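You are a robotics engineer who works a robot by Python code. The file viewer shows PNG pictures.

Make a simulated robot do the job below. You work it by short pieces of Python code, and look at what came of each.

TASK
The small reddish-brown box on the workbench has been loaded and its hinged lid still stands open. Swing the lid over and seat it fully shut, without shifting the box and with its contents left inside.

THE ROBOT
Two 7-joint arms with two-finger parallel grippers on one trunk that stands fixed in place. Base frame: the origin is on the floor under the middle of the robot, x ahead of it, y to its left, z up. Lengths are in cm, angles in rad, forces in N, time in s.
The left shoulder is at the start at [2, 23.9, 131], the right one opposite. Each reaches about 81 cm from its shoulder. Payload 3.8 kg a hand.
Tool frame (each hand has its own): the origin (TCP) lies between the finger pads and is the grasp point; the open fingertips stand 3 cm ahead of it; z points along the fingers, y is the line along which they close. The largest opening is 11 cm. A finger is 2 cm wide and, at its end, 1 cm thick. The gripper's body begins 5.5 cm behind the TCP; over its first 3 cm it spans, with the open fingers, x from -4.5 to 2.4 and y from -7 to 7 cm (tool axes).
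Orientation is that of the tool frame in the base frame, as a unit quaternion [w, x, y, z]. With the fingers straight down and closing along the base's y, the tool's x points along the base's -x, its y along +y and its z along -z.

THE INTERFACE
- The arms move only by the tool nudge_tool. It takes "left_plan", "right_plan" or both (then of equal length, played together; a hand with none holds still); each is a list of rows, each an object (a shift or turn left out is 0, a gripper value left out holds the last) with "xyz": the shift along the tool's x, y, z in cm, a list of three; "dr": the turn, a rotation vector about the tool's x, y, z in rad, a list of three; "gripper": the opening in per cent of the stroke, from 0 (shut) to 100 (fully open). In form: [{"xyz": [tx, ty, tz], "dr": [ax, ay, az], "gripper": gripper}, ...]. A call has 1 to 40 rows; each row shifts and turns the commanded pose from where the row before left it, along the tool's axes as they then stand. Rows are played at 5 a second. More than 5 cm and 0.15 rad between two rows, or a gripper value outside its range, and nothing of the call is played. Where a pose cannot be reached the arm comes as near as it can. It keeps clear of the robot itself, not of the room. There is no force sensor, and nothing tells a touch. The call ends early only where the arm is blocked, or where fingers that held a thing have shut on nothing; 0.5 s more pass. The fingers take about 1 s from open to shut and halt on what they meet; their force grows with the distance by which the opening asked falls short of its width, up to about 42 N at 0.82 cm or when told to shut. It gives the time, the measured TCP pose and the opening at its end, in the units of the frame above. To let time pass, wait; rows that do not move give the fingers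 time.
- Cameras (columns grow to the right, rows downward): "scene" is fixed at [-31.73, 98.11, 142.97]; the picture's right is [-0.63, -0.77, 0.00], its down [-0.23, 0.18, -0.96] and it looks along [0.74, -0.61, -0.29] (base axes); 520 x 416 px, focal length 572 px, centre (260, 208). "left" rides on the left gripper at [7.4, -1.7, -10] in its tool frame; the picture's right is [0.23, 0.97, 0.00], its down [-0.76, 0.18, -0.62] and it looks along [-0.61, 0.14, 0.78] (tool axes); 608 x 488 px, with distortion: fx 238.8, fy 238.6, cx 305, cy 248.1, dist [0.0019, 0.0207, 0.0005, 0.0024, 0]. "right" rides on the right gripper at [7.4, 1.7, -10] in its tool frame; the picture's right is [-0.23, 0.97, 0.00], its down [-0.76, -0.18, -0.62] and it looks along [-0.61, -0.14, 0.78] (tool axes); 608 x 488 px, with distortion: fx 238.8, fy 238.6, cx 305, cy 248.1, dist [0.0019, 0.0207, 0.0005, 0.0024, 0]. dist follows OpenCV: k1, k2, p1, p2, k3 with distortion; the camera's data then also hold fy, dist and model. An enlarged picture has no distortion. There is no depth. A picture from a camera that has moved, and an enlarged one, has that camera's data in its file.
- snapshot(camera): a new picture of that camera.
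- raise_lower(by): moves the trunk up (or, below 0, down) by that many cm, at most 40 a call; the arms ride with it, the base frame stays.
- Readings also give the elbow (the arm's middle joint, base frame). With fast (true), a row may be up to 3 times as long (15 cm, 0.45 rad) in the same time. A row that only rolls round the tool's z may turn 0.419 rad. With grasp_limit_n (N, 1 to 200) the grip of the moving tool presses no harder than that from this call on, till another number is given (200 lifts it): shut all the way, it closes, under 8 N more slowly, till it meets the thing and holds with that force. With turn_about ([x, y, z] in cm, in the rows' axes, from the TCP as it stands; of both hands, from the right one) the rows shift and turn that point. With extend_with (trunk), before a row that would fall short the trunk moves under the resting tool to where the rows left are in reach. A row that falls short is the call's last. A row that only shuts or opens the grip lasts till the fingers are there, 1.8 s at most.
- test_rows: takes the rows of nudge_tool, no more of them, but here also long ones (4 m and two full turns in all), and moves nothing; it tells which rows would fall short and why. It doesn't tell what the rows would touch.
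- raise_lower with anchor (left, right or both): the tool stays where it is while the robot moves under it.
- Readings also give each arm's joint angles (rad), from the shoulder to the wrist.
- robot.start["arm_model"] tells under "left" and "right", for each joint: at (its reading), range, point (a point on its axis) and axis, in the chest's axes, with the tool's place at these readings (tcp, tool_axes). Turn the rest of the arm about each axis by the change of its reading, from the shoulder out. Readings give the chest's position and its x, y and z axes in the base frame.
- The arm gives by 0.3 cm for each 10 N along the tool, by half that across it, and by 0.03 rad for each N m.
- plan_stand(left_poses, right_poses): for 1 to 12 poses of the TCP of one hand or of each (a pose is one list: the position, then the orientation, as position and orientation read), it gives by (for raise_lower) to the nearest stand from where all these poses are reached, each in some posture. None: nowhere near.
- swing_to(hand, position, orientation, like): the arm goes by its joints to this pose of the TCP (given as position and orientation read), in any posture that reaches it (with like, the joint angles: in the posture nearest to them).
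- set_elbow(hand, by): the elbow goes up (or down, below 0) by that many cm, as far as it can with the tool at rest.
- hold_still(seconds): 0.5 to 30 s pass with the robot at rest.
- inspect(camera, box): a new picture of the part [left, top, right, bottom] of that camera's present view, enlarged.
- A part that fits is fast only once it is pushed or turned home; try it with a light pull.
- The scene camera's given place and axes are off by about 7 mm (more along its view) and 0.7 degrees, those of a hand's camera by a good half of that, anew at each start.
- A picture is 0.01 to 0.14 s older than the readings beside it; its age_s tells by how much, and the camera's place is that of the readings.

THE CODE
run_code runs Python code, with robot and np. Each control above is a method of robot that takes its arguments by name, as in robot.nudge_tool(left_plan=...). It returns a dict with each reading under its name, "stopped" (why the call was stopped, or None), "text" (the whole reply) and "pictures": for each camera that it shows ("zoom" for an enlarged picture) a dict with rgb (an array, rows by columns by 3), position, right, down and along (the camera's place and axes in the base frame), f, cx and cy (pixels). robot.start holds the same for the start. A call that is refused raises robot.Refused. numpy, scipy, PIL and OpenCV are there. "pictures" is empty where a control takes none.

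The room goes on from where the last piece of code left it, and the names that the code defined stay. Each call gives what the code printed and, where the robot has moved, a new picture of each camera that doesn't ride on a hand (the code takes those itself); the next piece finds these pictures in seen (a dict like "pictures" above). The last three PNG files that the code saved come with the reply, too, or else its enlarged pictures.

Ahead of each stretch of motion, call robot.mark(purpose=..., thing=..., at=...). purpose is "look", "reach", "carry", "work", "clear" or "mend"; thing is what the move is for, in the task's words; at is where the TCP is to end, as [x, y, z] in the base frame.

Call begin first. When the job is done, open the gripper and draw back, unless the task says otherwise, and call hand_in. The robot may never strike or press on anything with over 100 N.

Request:
begin()

```text
The code runs in /workdir/runs/start0.
clock: 0.0
left_position: [40.02, 42.48, 117.1]
left_orientation: [0.0, -0.001, 1.0, 0.0]
left_gripper_width: 11.01
left_joint angles: [-0.569, 2.028, 0.449, 1.824, 1.908, -1.323, 0.438]
left_elbow: [12.63, 52.45, 142.47]
right_position: [41.65, 6.65, 124.83]
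right_orientation: [0.0, 0.0, 1.0, 0.0]
right_gripper_width: 11.01
right_joint angles: [1.676, 0.0, -1.293, 1.381, -1.518, 1.862, -1.74]
right_elbow: [33.99, -20.63, 135.11]
trunk travel left (down, up): [-40.6, 16.4]
chest position: [-0.09, -0.05, 130.89]
chest axes: [[1.0, 0.0004, 0.0], [-0.0004, 1.0, 0.0], [0.0, 0.0, 1.0]]
at 0 s; pictures: scene
```

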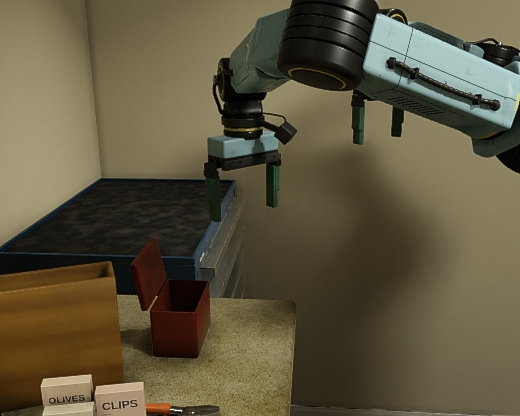

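```python
from PIL import Image
import cv2
print(robot.start.keys())
print(robot.start['text'])
S={}
for c in ['scene','left','right']:
    r=robot.snapshot(camera=c); p=r['pictures'][c]; S[c]=p
    print(c,{k:v for k,v in p.items() if k!='rgb'})
    if c!='scene': Image.fromarray(p['rgb']).resize((1216,976),Image.LANCZOS).save(c+'0.png')
z=robot.inspect(camera='scene',box=[110,225,250,365])['pictures']['zoom']
print({k:v for k,v in z.items() if k!='rgb'},z['rgb'].shape)
Image.fromarray(z['rgb']).save('z0.png'); Z0=z
```

```text
dict_keys(['stopped', 'text', 'clock', 'left_position', 'left_orientation', 'left_gripper_width', 'left_joint angles', 'left_elbow', 'right_position', 'right_orientation', 'right_gripper_width', 'right_joint angles', 'right_elbow', 'trunk travel left (down, up)', 'chest position', 'chest axes', 'pictures', 'arm_model'])
clock: 0.0
left_position: [40.02, 42.48, 117.1]
left_orientation: [0.0, -0.001, 1.0, 0.0]
left_gripper_width: 11.01
left_joint angles: [-0.569, 2.028, 0.449, 1.824, 1.908, -1.323, 0.438]
left_elbow: [12.63, 52.45, 142.47]
right_position: [41.65, 6.65, 124.83]
right_orientation: [0.0, 0.0, 1.0, 0.0]
right_gripper_width: 11.01
right_joint angles: [1.676, 0.0, -1.293, 1.381, -1.518, 1.862, -1.74]
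right_elbow: [33.99, -20.63, 135.11]
trunk travel left (down, up): [-40.6, 16.4]
chest position: [-0.09, -0.05, 130.89]
chest axes: [[1.0, 0.0004, 0.0], [-0.0004, 1.0, 0.0], [0.0, 0.0, 1.0]]
scene {'position': array([-31.73,  98.11, 142.97]), 'right': array([-0.6343, -0.7731,  0.    ]), 'down': array([-0.225 ,  0.1846, -0.9567]), 'along': array([ 0.7396, -0.6068, -0.2911]), 'f': 571.5, 'cx': 260.0, 'cy': 208.0, 'age_s': 0.112}
left {'position': array([ 32.75,  40.59, 127.13]), 'right': array([-0.2284,  0.9736,  0.0018]), 'down': array([0.762 , 0.1776, 0.6228]), 'along': array([ 0.606 ,  0.1436, -0.7824]), 'f': 238.8, 'cx': 305.0, 'cy': 248.1, 'fy': 238.6, 'dist': array([0.0019, 0.0207, 0.0005, 0.0024, 0.    ]), 'model': 'radial', 'age_s': 0.122}
right {'position': array([ 34.3 ,   8.17, 134.72]), 'right': array([ 2.272e-01,  9.738e-01, -6.000e-04]), 'down': array([ 0.7615, -0.1772,  0.6235]), 'along': array([ 0.607 , -0.1421, -0.7819]), 'f': 238.8, 'cx': 305.0, 'cy': 248.1, 'fy': 238.6, 'dist': array([0.0019, 0.0207, 0.0005, 0.0024, 0.    ]), 'model': 'radial', 'age_s': 0.116}
{'position': array([-31.73,  98.11, 142.97]), 'right': array([-0.6343, -0.7731,  0.    ]), 'down': array([-0.225 ,  0.1846, -0.9567]), 'along': array([ 0.7396, -0.6068, -0.2911]), 'f': 1698.1, 'cx': 497.7, 'cy': -50.5, 'age_s': 0.112} (416, 520, 3)
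at 0 s; pictures: left0.png, right0.png, z0.png
```

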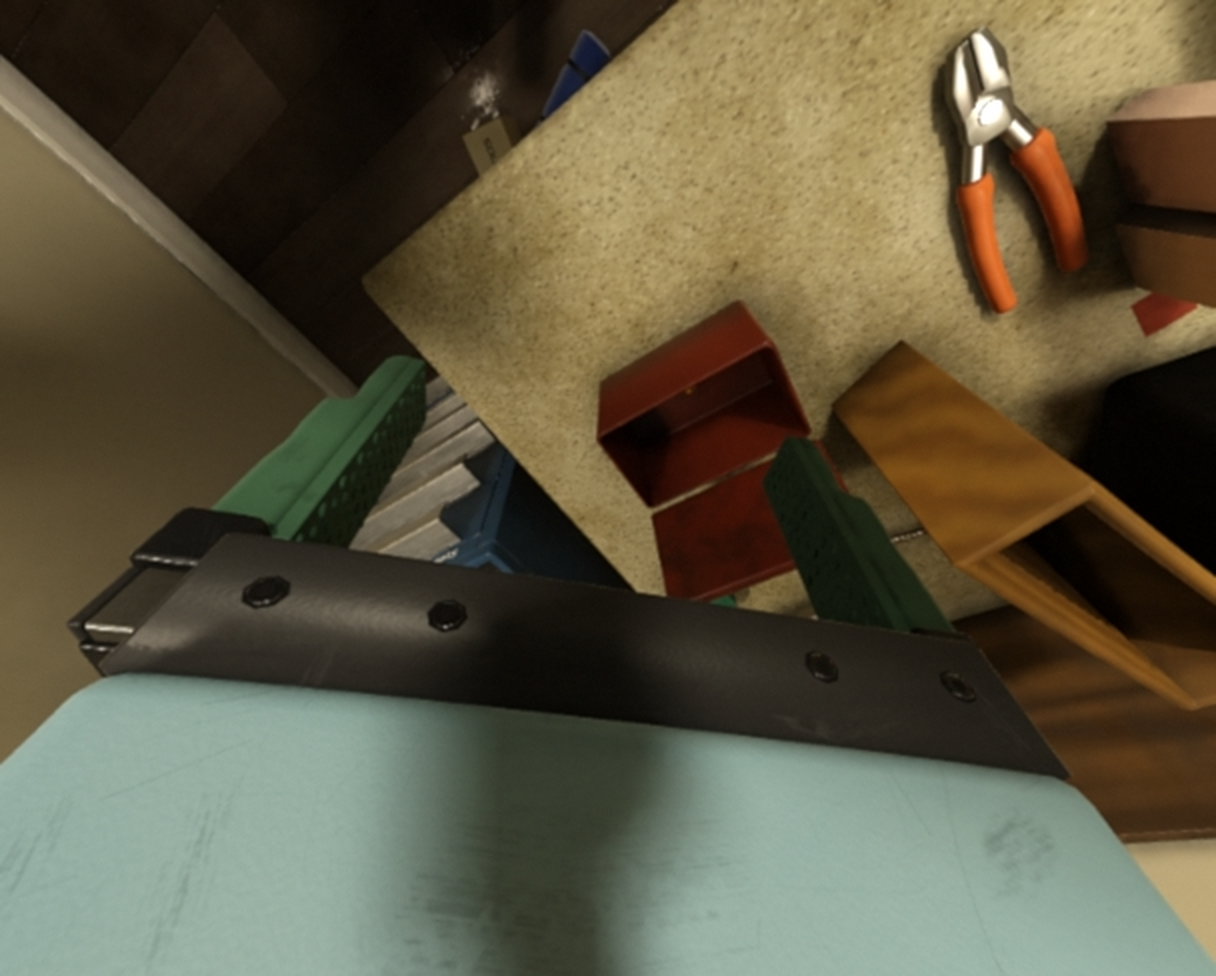

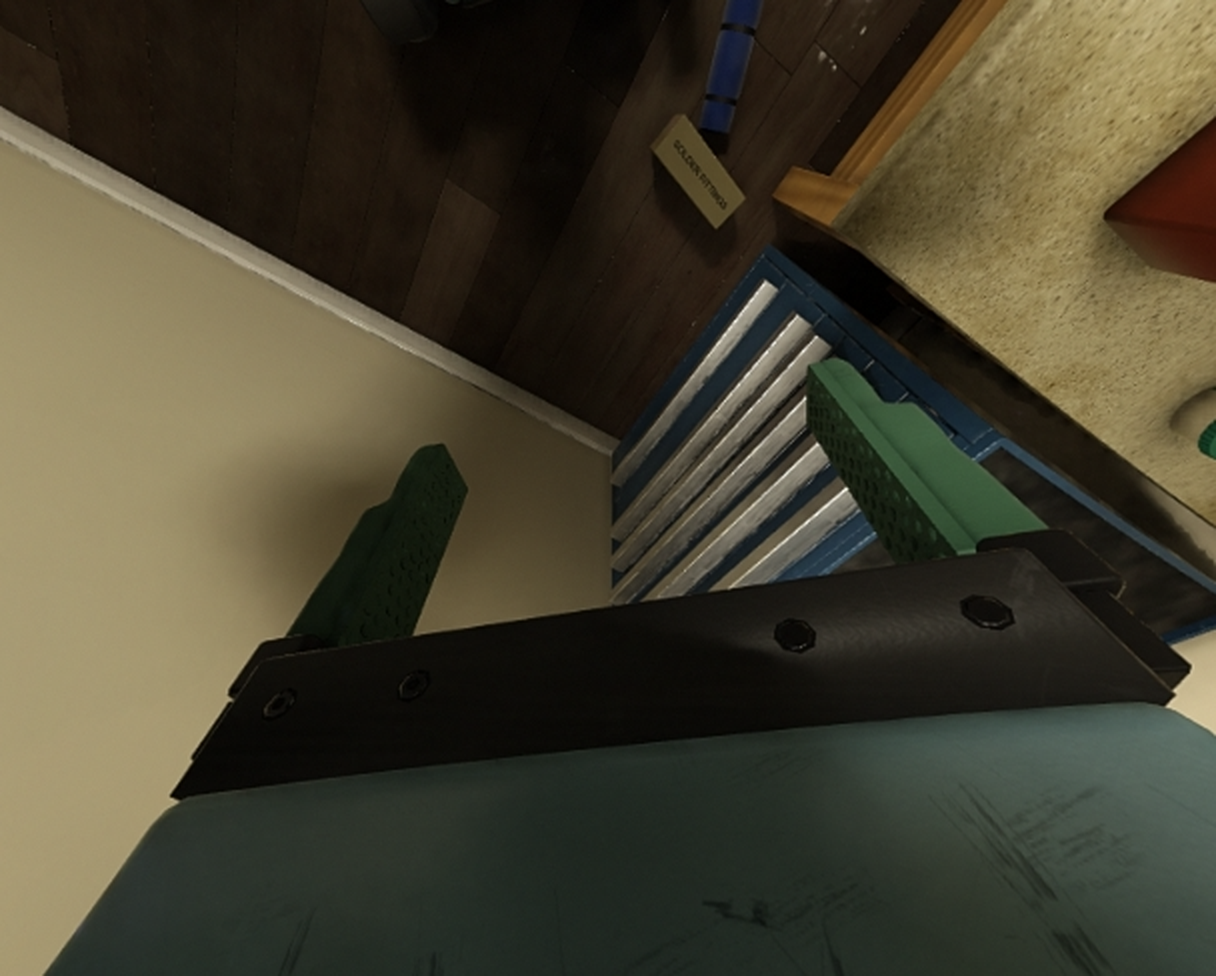

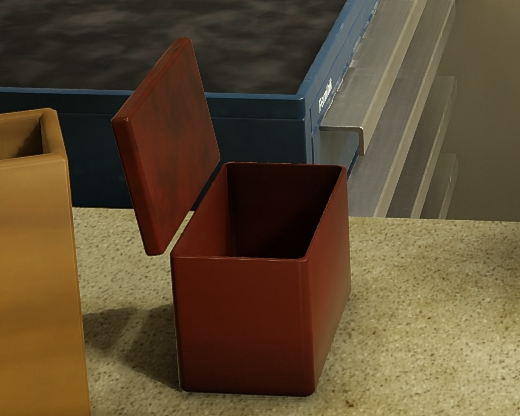

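```python
z=robot.inspect(camera='left',box=[280,140,460,310])['pictures']['zoom']
print({k:v for k,v in z.items() if k!='rgb'},z['rgb'].shape)
ZL=z
def sv(p,n,s=2,g=1.0):
    im=(255*(p['rgb']/255.)**g).astype(np.uint8)
    Image.fromarray(im).resize((im.shape[1]*s,im.shape[0]*s),Image.BICUBIC).save(n)
sv(ZL,'a.png',2,0.7); sv(Z0,'b.png',2,0.7)
z=robot.inspect(camera='scene',box=[0,200,260,416])['pictures']['zoom']; Z1=z
sv(Z1,'c.png',2,0.8)
```

```text
{'position': array([ 32.75,  40.59, 127.13]), 'right': array([-0.2284,  0.9736,  0.0018]), 'down': array([0.762 , 0.1776, 0.6228]), 'along': array([ 0.606 ,  0.1436, -0.7824]), 'f': 682.7, 'cx': 120.1, 'cy': 309.2, 'age_s': 0.122} (486, 608, 3)
at 0 s; pictures: a.png, b.png, c.png
```

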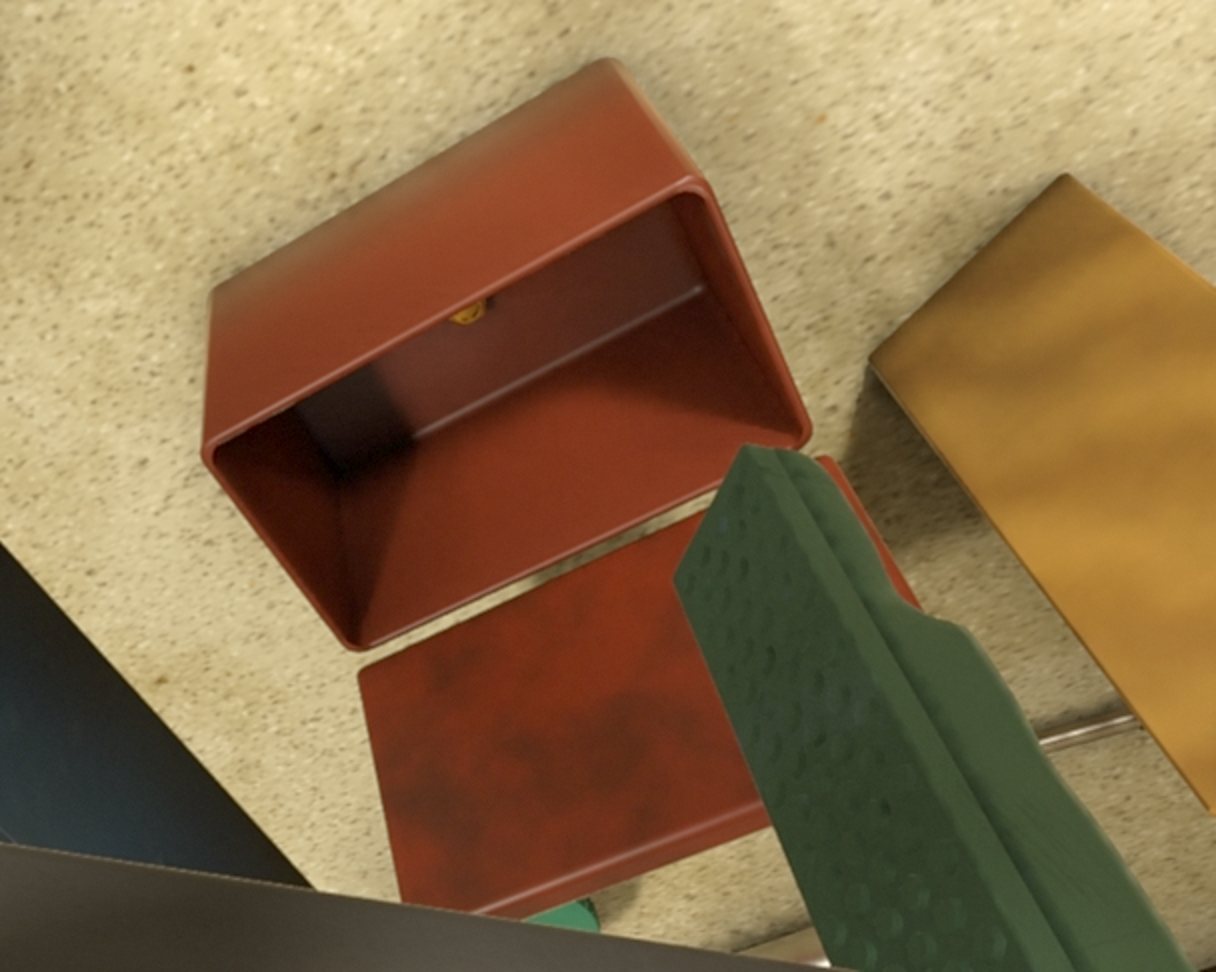

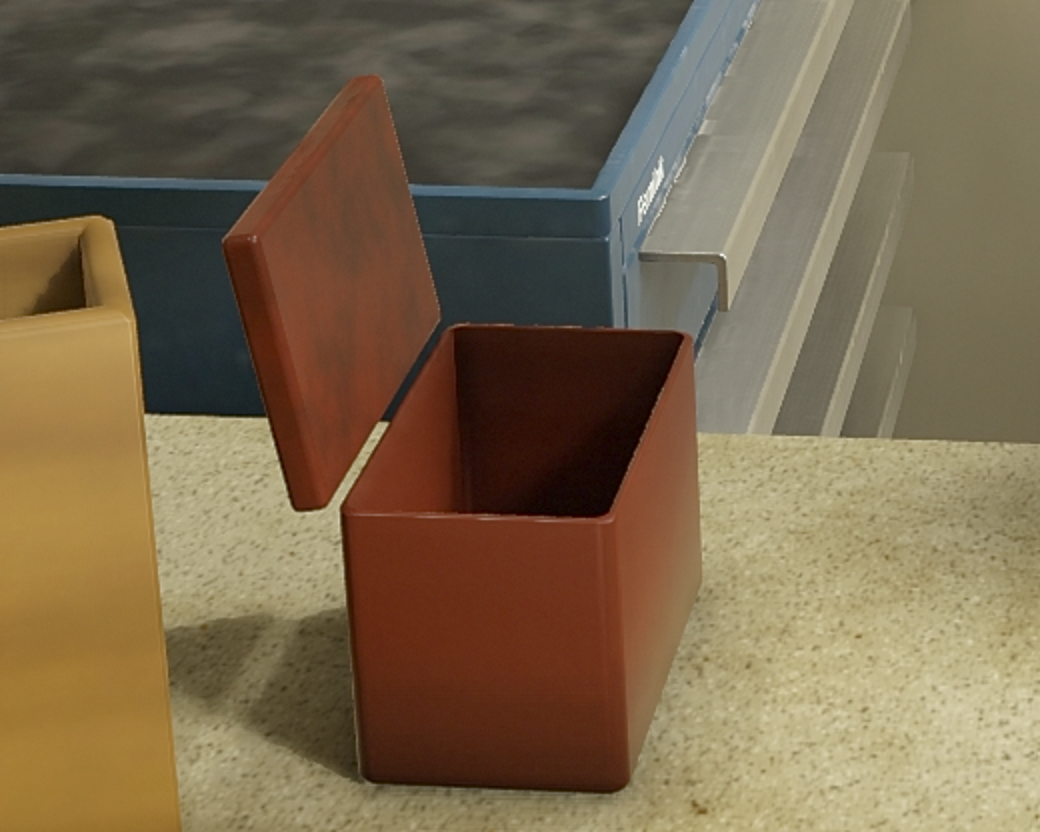

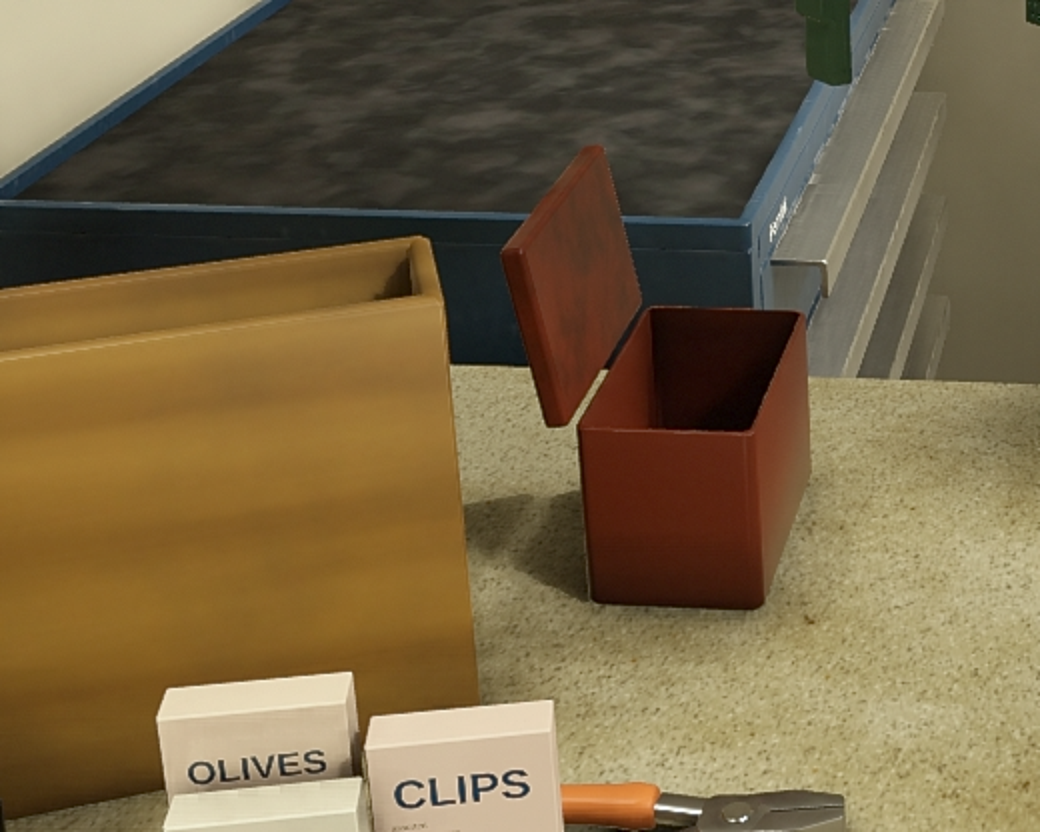

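```python
def ray(p,u,v,s=1):
    u=(u+0.5)/s-0.5; v=(v+0.5)/s-0.5
    if 'dist' in p:
        K=np.array([[p['f'],0,p['cx']],[0,p['fy'],p['cy']],[0,0,1]])
        x,y=cv2.undistortPoints(np.array([[[u,v]]],float),K,np.array(p['dist']))[0,0]
    else: x=(u-p['cx'])/p['f']; y=(v-p['cy'])/p['f']
    d=p['along']+x*p['right']+y*p['down']
    return np.array(p['position']),d/np.linalg.norm(d)
def tri(*rs):
    A=np.zeros((3,3));b=np.zeros(3)
    for o,d in rs:
        M=np.eye(3)-np.outer(d,d);A+=M;b+=M@o
    X=np.linalg.solve(A,b)
    return X,[np.linalg.norm(np.cross(X-o,d)) for o,d in rs]
def onz(r,z):
    o,d=r; return o+d*(z-o[2])/d[2]
def proj(p,X,s=1):
    q=np.array(X)-p['position']; x=q@p['right']/(q@p['along']); y=q@p['down']/(q@p['along'])
    if 'dist' in p:
        k1,k2,p1,p2,k3=p['dist']; r2=x*x+y*y; k=1+k1*r2+k2*r2*r2
        x,y=x*k+2*p1*x*y+p2*(r2+2*x*x), y*k+p1*(r2+2*y*y)+2*p2*x*y
    return (np.array([p['f']*x+p['cx'],p.get('fy',p['f'])*y+p['cy']])+0.5)*s-0.5
np.set_printoptions(precision=2,suppress=True)
pairs=dict(FNt=((615,520),(706,180)),HNt=((341,513),(815,442)),FFt=((692,333),(200,455)),HFt=((449,324),(352,655)),FNb=((628,794),(612,54)),FFb=((703,583),(210,292)),LHF=((441,318),(358,672)))
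P={}
for k,(a,b) in pairs.items():
    P[k],e=tri(ray(Z0,*a,2),ray(ZL,*b,2)); print(k,P[k],np.array(e))
print('holder top near',tri(ray(Z1,441,297,2),ray(S['left'],1096,484,2)))
print('holder top far',tri(ray(Z1,428,237,2),ray(S['left'],958,567,2)))
print('table corner',tri(ray(S['scene'],296,301),ray(S['left'],361,280,2),ray(S['right'],832,227,2)))
print('FFb',tri(ray(Z0,703,583,2),ray(ZL,210,292,2),ray(S['right'],1103,215,2)))
print('spot',tri(ray(Z0,699,808,2),ray(S['left'],735,266,2)))
```

```text
FNt [40.73 52.42 99.19] [0.1 0.1]
HNt [46.16 57.88 98.99] [0.02 0.02]
FFt [49.72 43.61 99.16] [0.04 0.04]
HFt [55.14 49.   99.04] [0.09 0.09]
FNb [40.73 52.31 90.51] [0.09 0.09]
FFb [49.51 43.64 90.58] [0.08 0.08]
LHF [55.4  49.2  99.27] [0.01 0.01]
holder top near (array([ 41.04,  65.78, 109.01]), [np.float64(0.1122182099969654), np.float64(0.11221820999694737)])
holder top far (array([ 47.28,  63.44, 108.97]), [np.float64(0.008934006059955988), np.float64(0.008934006059965539)])
table corner (array([45.92, 24.62, 90.08]), [np.float64(0.46720837556828626), np.float64(0.46485914794579486), np.float64(0.6048992248584193)])
FFb (array([49.58, 43.68, 90.65]), [np.float64(0.18140739133157188), np.float64(0.04160483256473441), np.float64(0.20992836855982144)])
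spot (array([38.82, 51.09, 90.46]), [np.float64(0.011839654079890898), np.float64(0.011839654079879334)])
at 0 s; pictures: none, as the robot has not moved
```

```python
O=(P['HNt']+P['HFt'])/2
a=(P['HFt']-P['HNt']+P['FFt']-P['FNt']);a[2]=0;a/=np.linalg.norm(a)
n=np.array([-a[1],a[0],0]);up=np.array([0,0,1.])
B=np.stack([a,n,up],1)
print(O,a,n)
tb=lambda X:(np.array(X)-O)@B
fb=lambda q:O+B@np.array(q)
for k in P: print(k,tb(P[k]))
def onplane(r,p0,nn):
    o,d=r; return o+d*((p0-o)@nn)/(d@nn)
for nm,uv,aa in [('near top inner',(256,236),-6.3),('near top outer',(221,240),-6.3),('near bot inner',(328,507),-6.3),('near bot outer',(292,511),-6.3),('far top inner',(382,75),6.3),('far top outer',(354,76),6.3),('far bot inner',(441,318),6.3)]:
    X=onplane(ray(Z0,*uv,2),O+a*aa,a); print(nm,X,tb(X))
for nm,X in [('holder',[41.04,65.78,109]),('holder',[47.28,63.44,109])]: print(nm,tb(X))
print('holder far', onz(ray(S['left'],1195,708,2),109), tb(onz(ray(S['left'],1195,708,2),109)))
for uv in [(1068,173),(868,360)]:
    X=onz(ray(ZL,*uv,2),90.5);print('holder bot',X,tb(X))
z=robot.inspect(camera='right',box=[520,150,608,270])['pictures']['zoom'];sv(z,'a.png',2,0.7);ZR=z
z=robot.inspect(camera='left',box=[330,250,480,340])['pictures']['zoom'];sv(z,'b.png',2,0.7);ZL2=z
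z=robot.inspect(camera='scene',box=[120,232,200,320])['pictures']['zoom'];sv(z,'c.png',2,0.7);Z2=z
print(robot.start['arm_model']['left'])
```

```text
[50.65 53.44 99.01] [ 0.71 -0.7   0.  ] [0.7  0.71 0.  ]
FNt [-6.35 -7.68  0.17]
HNt [-6.31  0.01 -0.03]
FFt [ 6.24 -7.66  0.14]
HFt [ 6.31 -0.01  0.03]
FNb [-6.28 -7.76 -8.5 ]
FFb [ 6.06 -7.78 -8.44]
LHF [6.36 0.31 0.25]
near top inner [ 47.49  59.21 107.24] [-6.3   1.9   8.22]
near top outer [ 48.18  59.92 107.08] [-6.3   2.89  8.07]
near bot inner [46.41 58.12 99.14] [-6.3   0.37  0.13]
near bot outer [47.14 58.86 98.97] [-6.3   1.4  -0.04]
far top inner [ 56.37  50.28 107.37] [6.3  1.76 8.35]
far top outer [ 56.99  50.9  107.3 ] [6.3  2.64 8.29]
far bot inner [55.35 49.23 99.3 ] [6.3  0.3  0.29]
holder [-15.5    2.06   9.99]
holder [-9.41  4.77  9.99]
holder far [ 55.81  87.44 109.  ] [-20.16  27.86   9.99]
holder bot [40.89 65.72 90.5 ] [-15.57   1.91  -8.51]
holder bot [47.27 63.28 90.5 ] [-9.31  4.64 -8.51]
{'at': [-0.56915, 2.02755, 0.44907, 1.82369, 1.9073, -1.32279, 0.43755], 'range': [[-1.15192, 2.96706], [-0.40143, 2.56563], [-2.56563, 2.56563], [0.03491, 2.51327], [-2.86234, 2.86234], [-2.00713, 2.00713], [-3.00197, 3.00197]], 'point': [[2.0, 16.98, 0.0], [2.0, 23.88, 0.0], [4.3, 32.56, 3.59], [12.53, 52.25, 11.51], [22.29, 50.78, 10.12], [40.07, 42.48, 5.16], [40.07, 42.48, -0.34]], 'axis': [[0.0, -1.0, 0.0], [0.8423, 0.0, -0.539], [-0.2377, -0.8975, -0.3715], [-0.0701, 0.3973, -0.915], [-0.8785, 0.41, 0.2453], [-0.4229, -0.9062, -0.0002], [-0.0002, -0.0002, 1.0]], 'slides': [False, False, False, False, False, False, False], 'tcp': [40.07, 42.48, -13.84], 'tool_axes': [[-1.0, -0.0009, -0.0002], [-0.0009, 1.0, 0.0002], [0.0002, 0.0002, -1.0]]}
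at 0 s; pictures: a.png, b.png, c.png
```

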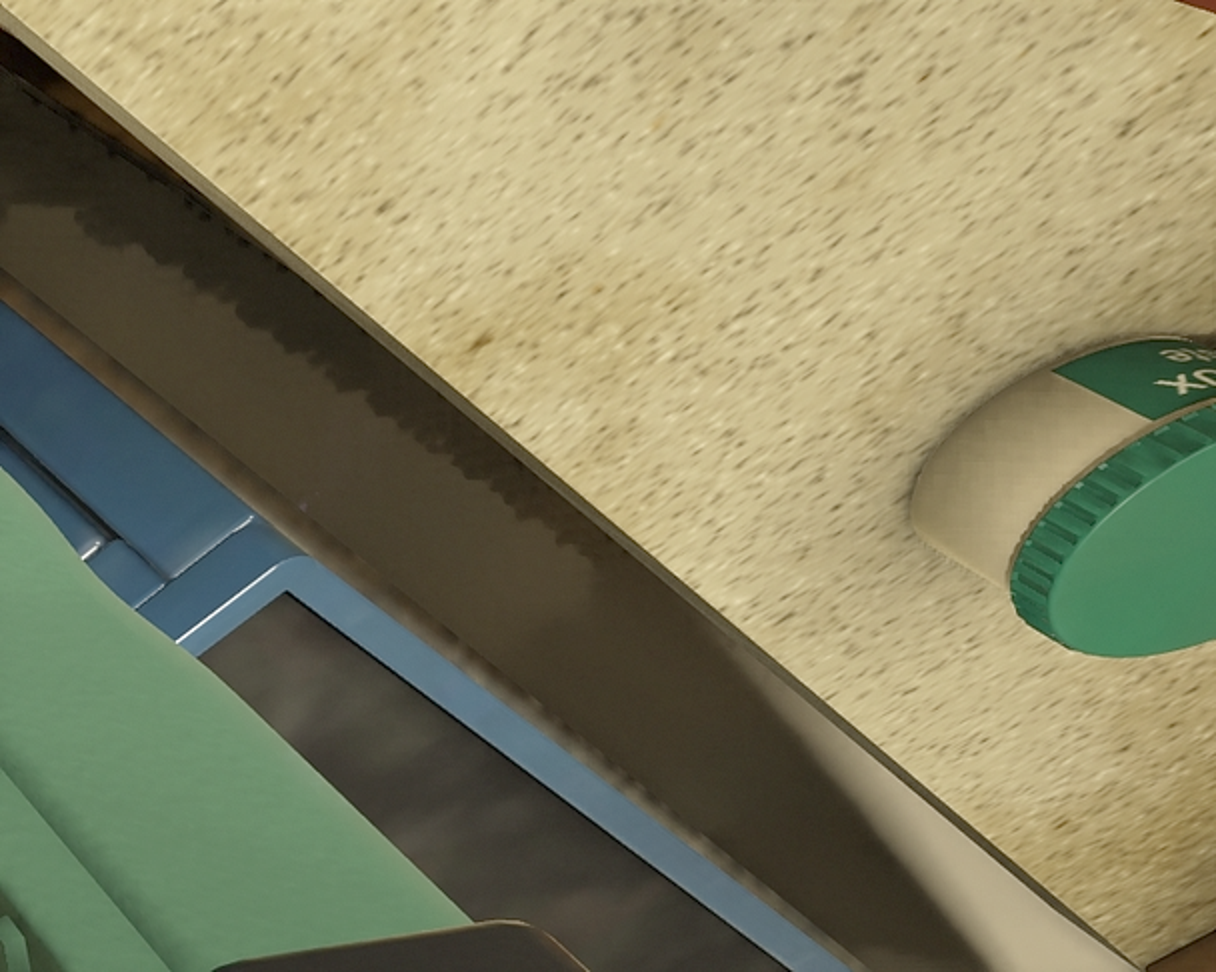

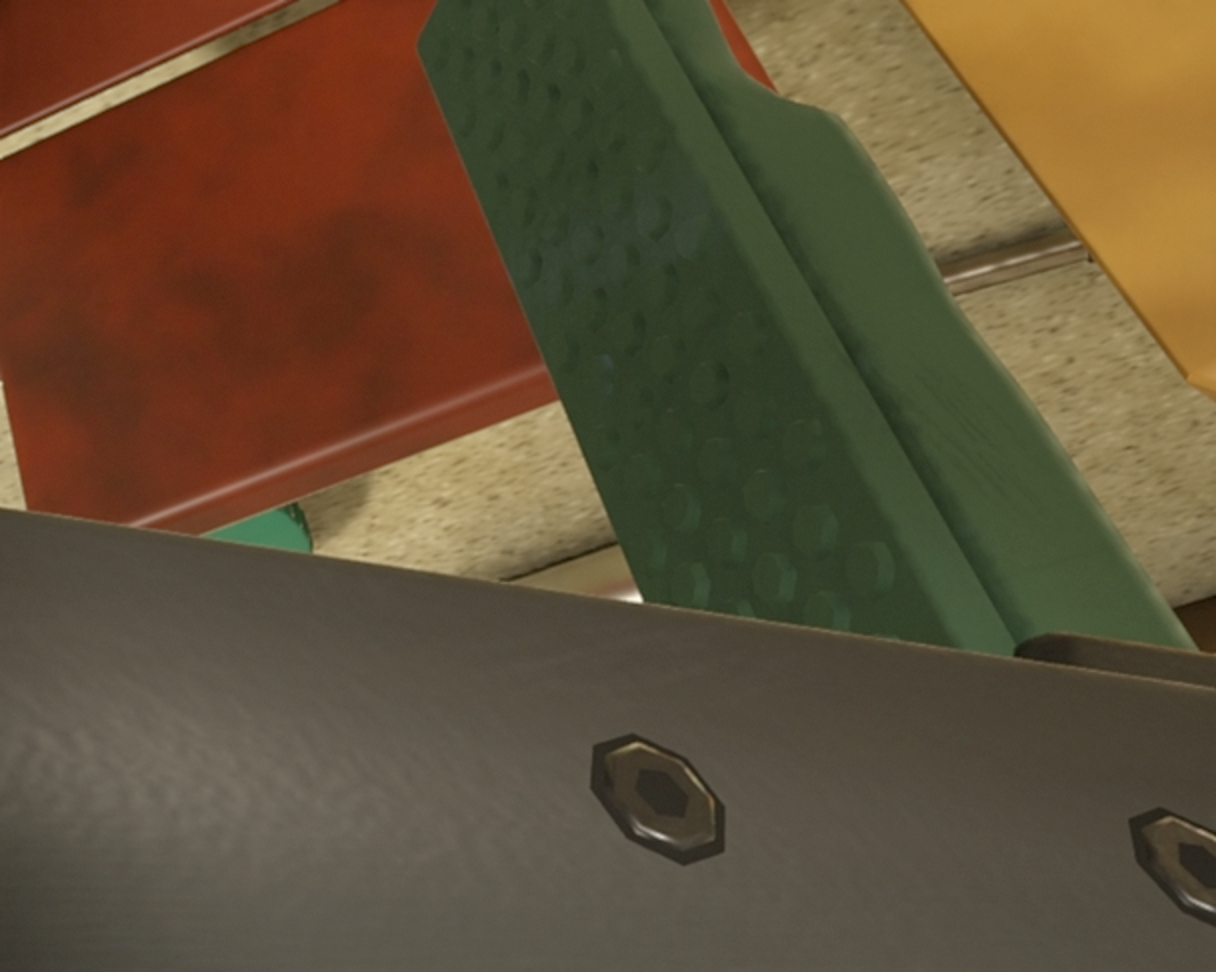

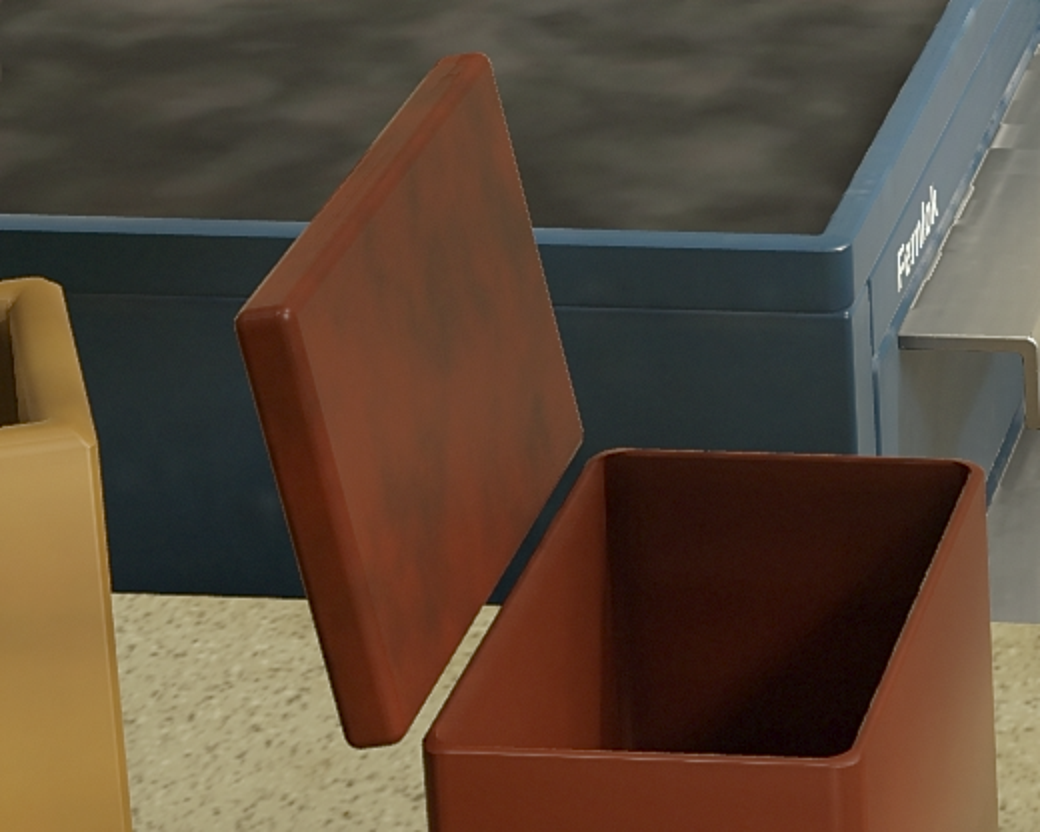

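```python
from scipy.spatial.transform import Rotation as Rot, Slerp
def q2R(q): return Rot.from_quat([q[1],q[2],q[3],q[0]])
def rows_from(p0,R0,poses):
    rows=[]
    for p,R,g in poses:
        r={'xyz':[float(v) for v in R0.inv().apply(np.array(p)-p0)],'dr':[float(v) for v in (R0.inv()*R).as_rotvec()]}
        if g is not None: r['gripper']=float(g)
        rows.append(r); p0=np.array(p);R0=R
    return rows
Rw=Rot.from_matrix(np.stack([-n,np.cross(-up,-n),-up],1))
p0=np.array(robot.start['left_position']);R0=q2R(robot.start['left_orientation'])
c=[tb(p0),np.array([0,2,17.]),np.array([0,6.3,17.5]),np.array([0,5.3,9.9])]
ts=np.linspace(0,1,400)[:,None]
cur=(1-ts)**3*c[0]+3*(1-ts)**2*ts*c[1]+3*(1-ts)*ts**2*c[2]+ts**3*c[3]
L=np.r_[0,np.cumsum(np.linalg.norm(np.diff(cur,axis=0),axis=1))]
N=13;sl=Slerp([0,1],Rot.concatenate([R0,Rw]));poses=[]
for i in range(1,N+1):
    t=i/N;s=t*t*(3-2*t)
    q=np.array([np.interp(s*L[-1],L,cur[:,k]) for k in range(3)])
    t2=min(1,i/10);s2=t2*t2*(3-2*t2)
    poses.append((fb(q),sl(s2),max(0,100*(1-i/8))));print(q)
reach=rows_from(p0,R0,poses)
def arc(th,r=6.8,H=(0.3,0.15),t=1.0):
    th=np.radians(th)
    return np.array([0,H[0]-r*np.cos(th)+t*np.sin(th)+1.0,H[1]+r*np.sin(th)+t*np.cos(th)+3.0])
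ar=[(fb(arc(th)),Rw,None) for th in np.linspace(100,0,14)]
print(robot.test_rows(left_plan=rows_from(p0,R0,poses+ar))['text'])
```

```text
[  0.11 -14.84  18.06]
[  0.1  -13.64  17.99]
[  0.09 -11.82  17.88]
[ 0.08 -9.51 17.74]
[ 0.06 -6.85 17.58]
[ 0.04 -3.99 17.36]
[ 0.03 -1.07 17.05]
[ 0.01  1.74 16.47]
[ 0.    4.11 15.29]
[ 0.    5.27 13.33]
[ 0.    5.43 11.52]
[ 0.    5.35 10.33]
[0.  5.3 9.9]
left hand would fall short: row 10, 11 (row 10: joint 1, 2, 5 at its end (1 is at the shoulder); short by 2.5 cm and 0.017 rad; another posture of the arm reaches the last pose; with extend_with the robot looks for a place from which the rows are in reach)
at 0 s; pictures: scene
```

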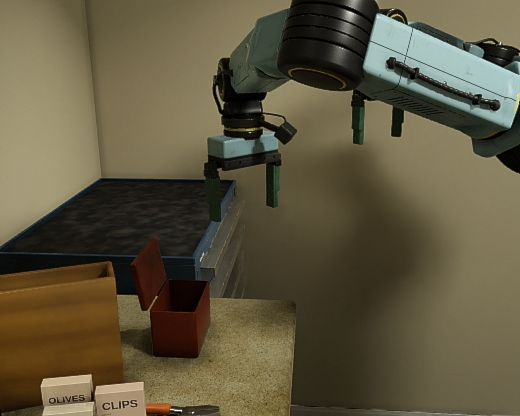

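```python
def Rt(phi): return Rw*Rot.from_rotvec([0,-np.radians(phi),0])
print(Rt(15).apply([0,0,1])@B, Rt(15).apply([1,0,0])@B)
TIP=np.array([1.0,0,3.0])
def pose_tip(q,phi,g=None):
    R=Rt(phi); return (fb(q)-R.apply(TIP),R,g)
def arc_pose(th,phi,r=6.7,H=(0.3,0.15),t=1.0,dz=0):
    t=t+max(0,(8.1-r)*np.tan(np.radians(max(0,th-90+phi))))
    h=np.radians(th)
    return pose_tip([0,H[0]-r*np.cos(h)+t*np.sin(h),H[1]+r*np.sin(h)+t*np.cos(h)+dz],phi)
def mk_reach(phi,N=12):
    c=[tb(p0+R0.apply(TIP)),np.array([0,0,14.]),np.array([0,5.5,14.]),np.array([0,4.7,6.8])]
    cur=(1-ts)**3*c[0]+3*(1-ts)**2*ts*c[1]+3*(1-ts)*ts**2*c[2]+ts**3*c[3]
    L=np.r_[0,np.cumsum(np.linalg.norm(np.diff(cur,axis=0),axis=1))]
    sl=Slerp([0,1],Rot.concatenate([R0,Rt(phi)]));ps=[]
    for i in range(1,N+1):
        t=i/N;s=t*t*(3-2*t)
        q=np.array([np.interp(s*L[-1],L,cur[:,k]) for k in range(3)])
        t2=min(1,i/9);s2=t2*t2*(3-2*t2);R=sl(s2)
        ps.append((fb(q)-R.apply(TIP),R,max(0,100*(1-i/8))))
    return ps
for phi in [12,16,20]:
    poses=mk_reach(phi)
    ar=[arc_pose(th,phi*min(1,th/90)) for th in np.linspace(100,0,14)]
    print(phi,robot.test_rows(left_plan=rows_from(p0,R0,poses+ar))['text'])
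    print(np.array([np.linalg.norm(p-R.apply([0,0,19])-[2,23.9,130.9]) for p,R,g in poses+ar]))
for p,R,g in poses: print(tb(p+R.apply(TIP)))
```

```text
[-0.    0.26 -0.97] [ 0.   -0.97 -0.26]
12 every row is in reach
[42.95 43.84 45.21 46.97 49.04 51.33 53.71 55.96 57.53 58.05 58.1  58.08
 56.46 55.4  54.57 53.93 53.45 53.   52.6  52.27 52.02 51.86 51.82 51.89
 52.09 52.43]
16 every row is in reach
[42.9  43.64 44.8  46.32 48.14 50.2  52.4  54.53 56.07 56.6  56.66 56.64
 55.14 54.07 53.31 52.71 52.33 52.   51.73 51.52 51.39 51.36 51.44 51.64
 51.97 52.43]
20 every row is in reach
[42.85 43.45 44.4  45.67 47.23 49.07 51.09 53.12 54.64 55.18 55.25 55.24
 53.86 52.78 52.08 51.58 51.23 51.02 50.86 50.77 50.77 50.86 51.07 51.39
 51.84 52.43]
[ -0.58 -15.47  15.05]
[ -0.53 -14.1   14.96]
[ -0.46 -12.04  14.82]
[-0.37 -9.44 14.64]
[-0.27 -6.5  14.4 ]
[-0.18 -3.4  14.06]
[-0.1  -0.32 13.51]
[-0.04  2.43 12.48]
[-0.01  4.24 10.66]
[-0.    4.75  8.67]
[-0.    4.75  7.29]
[-0.   4.7  6.8]
at 0 s; pictures: scene
```

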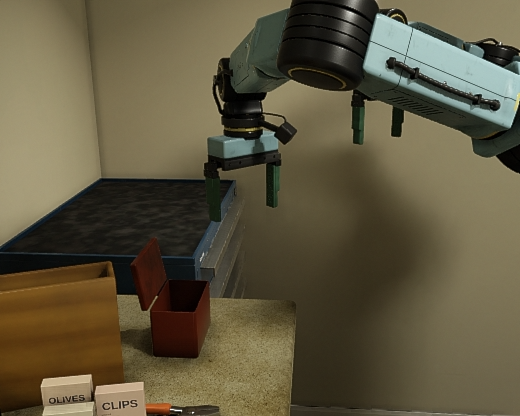

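```python
PHI=14
poses=mk_reach(PHI)
robot.mark(purpose='reach',thing='hinged lid of the reddish-brown box',at=[float(v) for v in poses[-1][0]])
r=robot.nudge_tool(left_plan=rows_from(p0,R0,poses));print(r['text'],r['stopped'],poses[-1][0])
cmd=poses[-1]
L1=robot.snapshot(camera='left')['pictures']['left'];sv(L1,'a.png',2,0.7)
Z3=robot.inspect(camera='scene',box=[100,215,250,365])['pictures']['zoom'];sv(Z3,'b.png',2,0.7)
ZL3=robot.inspect(camera='left',box=[190,40,450,300])['pictures']['zoom'];sv(ZL3,'c.png',2,0.7)
```

```text
clock: 2.9
left_position: [54.11, 56.92, 108.85]
left_orientation: [0.111, -0.383, 0.916, 0.046]
left_gripper_width: 0.0
left_joint angles: [-1.161, 2.297, 0.511, 0.988, 2.082, -0.97, 0.724]
left_elbow: [23.82, 47.05, 137.52]
right_position: [41.64, 6.65, 124.83]
right_orientation: [0.0, -0.001, 1.0, 0.0]
right_gripper_width: 11.01
right_joint angles: [1.676, 0.0, -1.293, 1.381, -1.518, 1.862, -1.74]
right_elbow: [33.99, -20.63, 135.11]
left joints allow a turn about the tool's z of: [3.665, -2.443]
trunk travel left (down, up): [-40.6, 16.4]
chest position: [-0.09, -0.04, 130.88]
chest axes: [[1.0, 0.0, 0.0], [0.0, 1.0, 0.0], [0.0, 0.0, 1.0]] None [ 54.11  56.96 108.97]
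at 3 s; pictures: scene, a.png, b.png, c.png
```

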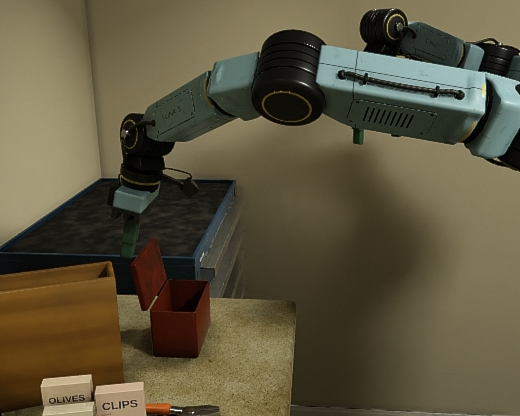

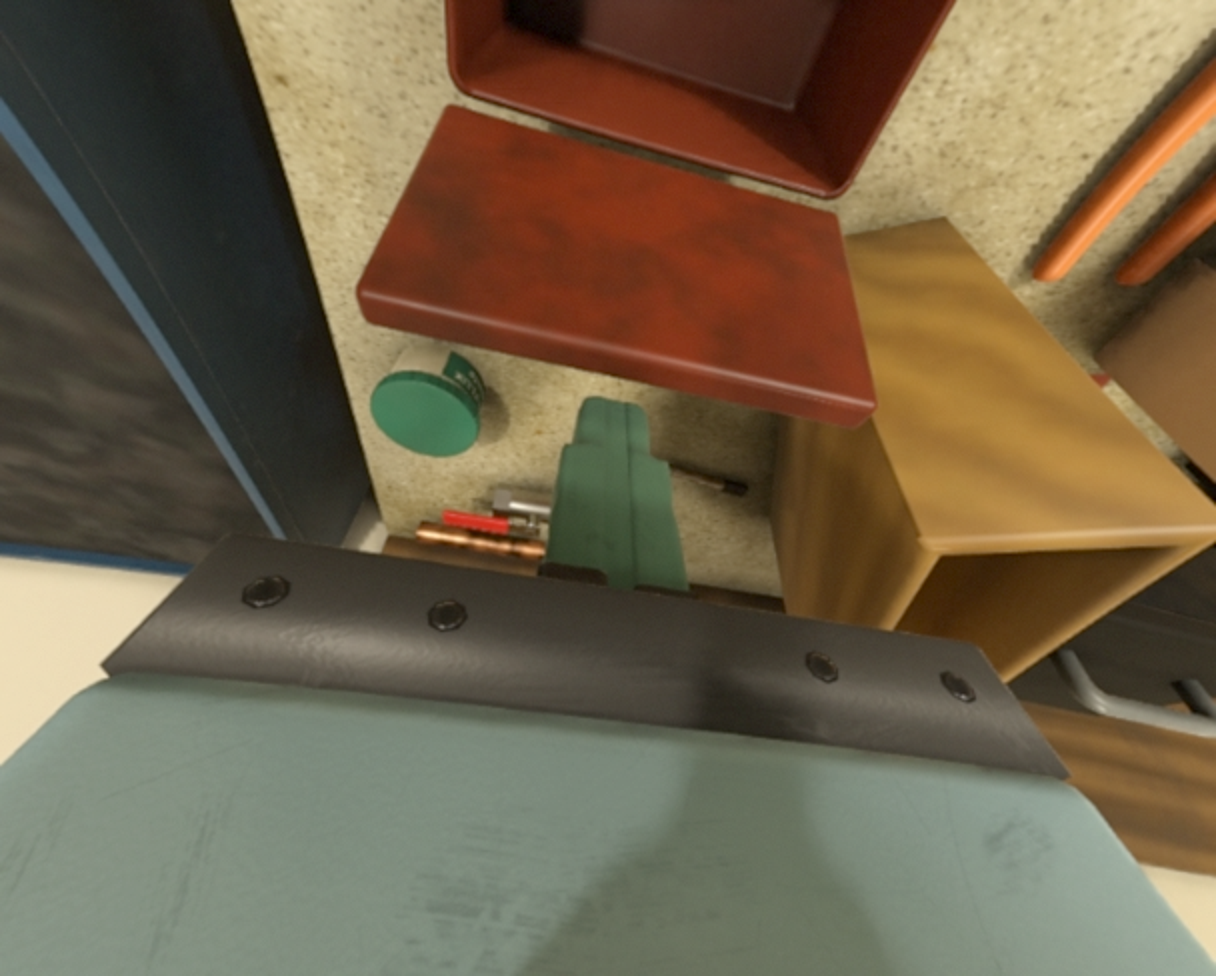

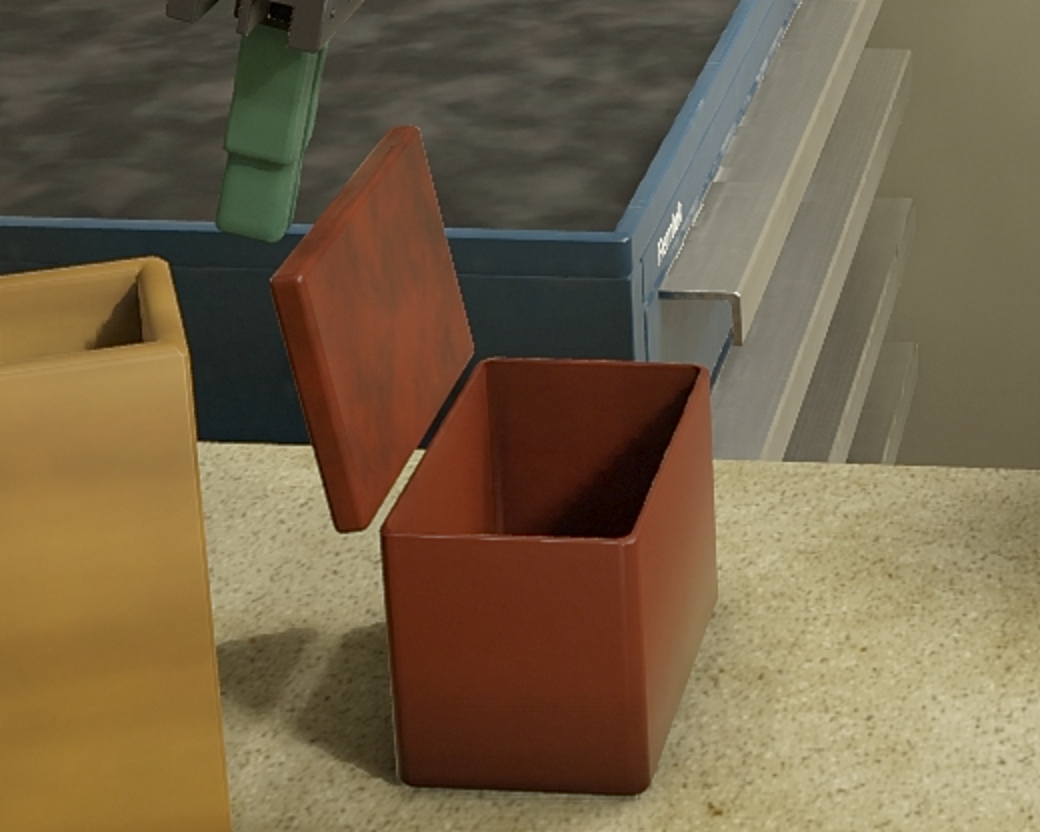

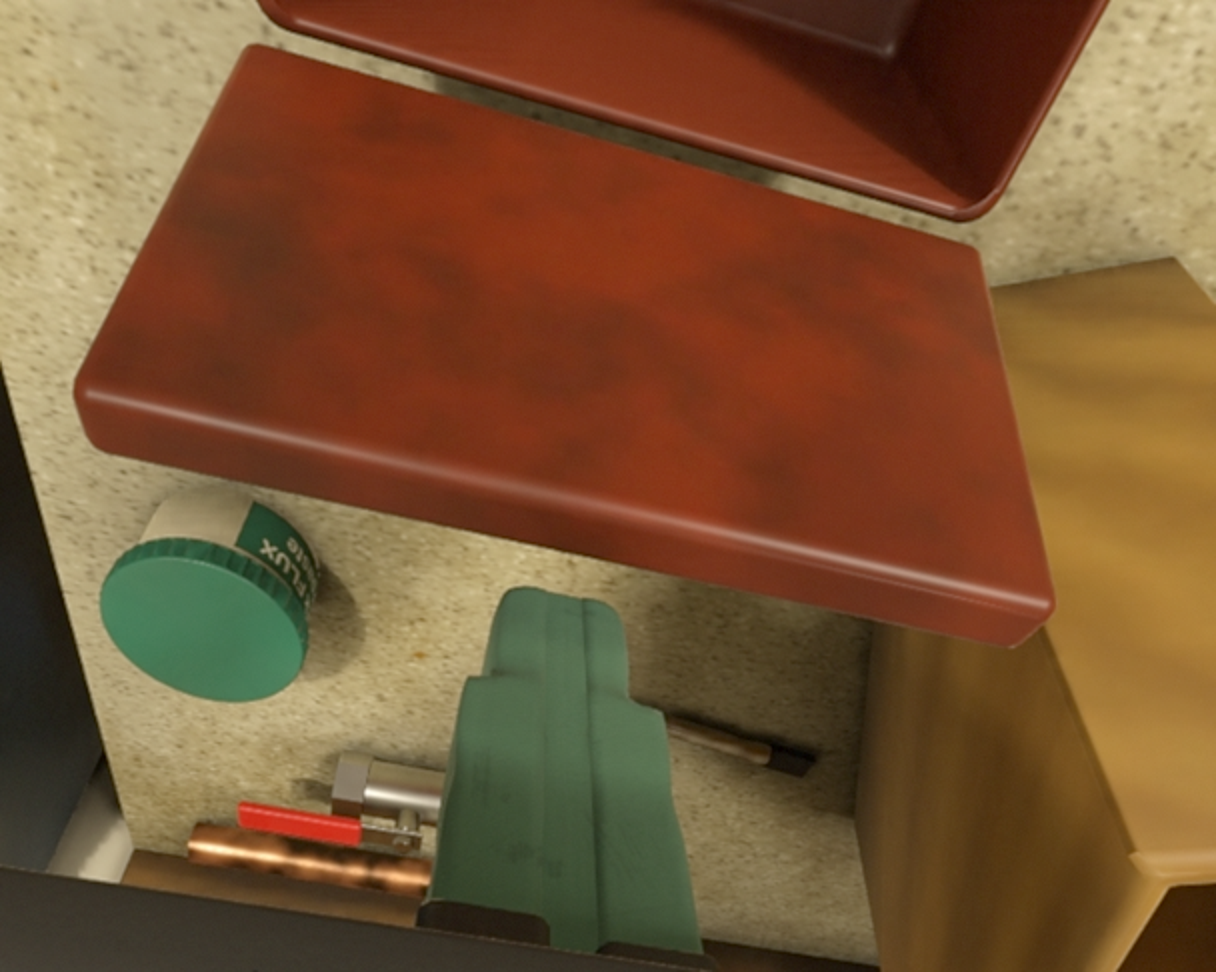

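```python
pm=np.array(r['left_position']);Rm=q2R(r['left_orientation'])
for t in [[1,1,3],[1,-1,3],[-1,1,3]]:
    X=pm+Rm.apply(t);print(t,tb(X),proj(Z3,X,2),proj(ZL3,X,2))
X,e=tri(ray(Z3,278,243,2),ray(ZL3,620,603,2));print('tip',tb(X),e)
for k,uv,uv0 in [('HNt',(986,228),(815,442)),('HFt',(268,24),(352,655)),('LHF',(246,42),(358,672))]:
    X,e=tri(ray(ZL3,*uv,2),ray(ZL,*uv0,2));print(k,'hand-hand',tb(X),np.array(e),proj(ZL3,P[k],2))
    X,e=tri(ray(ZL3,*uv,2),ray(Z0,*pairs[k][0],2));print(k,'hand-scene',tb(X),np.array(e))
for k,uv,us in [('near top inner',(1058,608),(256,236)),('near top outer',(1018,650),(221,240)),('far top inner',(70,388),(382,75)),('far top outer',(92,448),(354,76))]:
    X,e=tri(ray(ZL3,*uv,2),ray(Z0,*us,2));print(k,tb(X),np.array(e))
```

```text
[1, 1, 3] [-0.97  4.66  6.68] [268.69 252.94] [634.81 609.37]
[1, -1, 3] [1.03 4.65 6.69] [288.22 229.03] [512.86 583.16]
[-1, 1, 3] [-0.97  6.6   7.16] [206.6  236.47] [602.07 709.58]
tip [-0.66  4.44  6.88] [np.float64(0.010557694187345396), np.float64(0.010557694187363399)]
HNt hand-hand [-6.33  0.39 -0.53] [0.04 0.04] [1005.95  218.68]
HNt hand-scene [-6.09  0.16 -0.13] [0.09 0.09]
HFt hand-hand [ 6.59  0.56 -0.87] [0.02 0.02] [269.46  -1.35]
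HFt hand-scene [6.34 0.18 0.09] [0.11 0.11]
LHF hand-hand [ 6.67  0.73 -0.29] [0.11 0.11] [263.    27.86]
LHF hand-scene [6.67 0.5  0.14] [0.09 0.09]
near top inner [-6.1   1.93  8.12] [0.04 0.04]
near top outer [-6.19  2.88  7.98] [0.06 0.06]
far top inner [6.58 1.86 8.26] [0.02 0.02]
far top outer [6.5  2.69 8.21] [0.01 0.01]
at 3 s; pictures: none, as the robot has not moved
```

```python
H=(0.5,0.0)
ph=lambda th:PHI*min(1,max(0,th-10)/85)
ar=[arc_pose(th,ph(th),H=H) for th in [104,99,93,86,79,72,65,59,55]]
for p,R,g in ar: print(tb(p+R.apply(TIP)))
robot.mark(purpose='work',thing='hinged lid of the reddish-brown box',at=[float(v) for v in ar[-1][0]])
r=robot.nudge_tool(left_plan=rows_from(cmd[0],cmd[1],ar));cmd=ar[-1]
print(r['left_position'],r['stopped'],cmd[0])
L2=robot.snapshot(camera='left')['pictures']['left'];sv(L2,'a.png',2,0.7)
Z4=robot.inspect(camera='scene',box=[100,215,250,365])['pictures']['zoom'];sv(Z4,'b.png',2,0.7)
```

```text
[0.   3.81 6.08]
[0.   3.12 6.37]
[0.   2.27 6.62]
[-0.    1.24  6.77]
[-0.    0.21  6.77]
[-0.   -0.62  6.68]
[ 0.   -1.43  6.49]
[-0.   -2.09  6.26]
[ 0.   -2.52  6.06]
[49.36, 52.16, 108.16] None [ 49.3   52.07 108.18]
at 5 s; pictures: scene, a.png, b.png
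```

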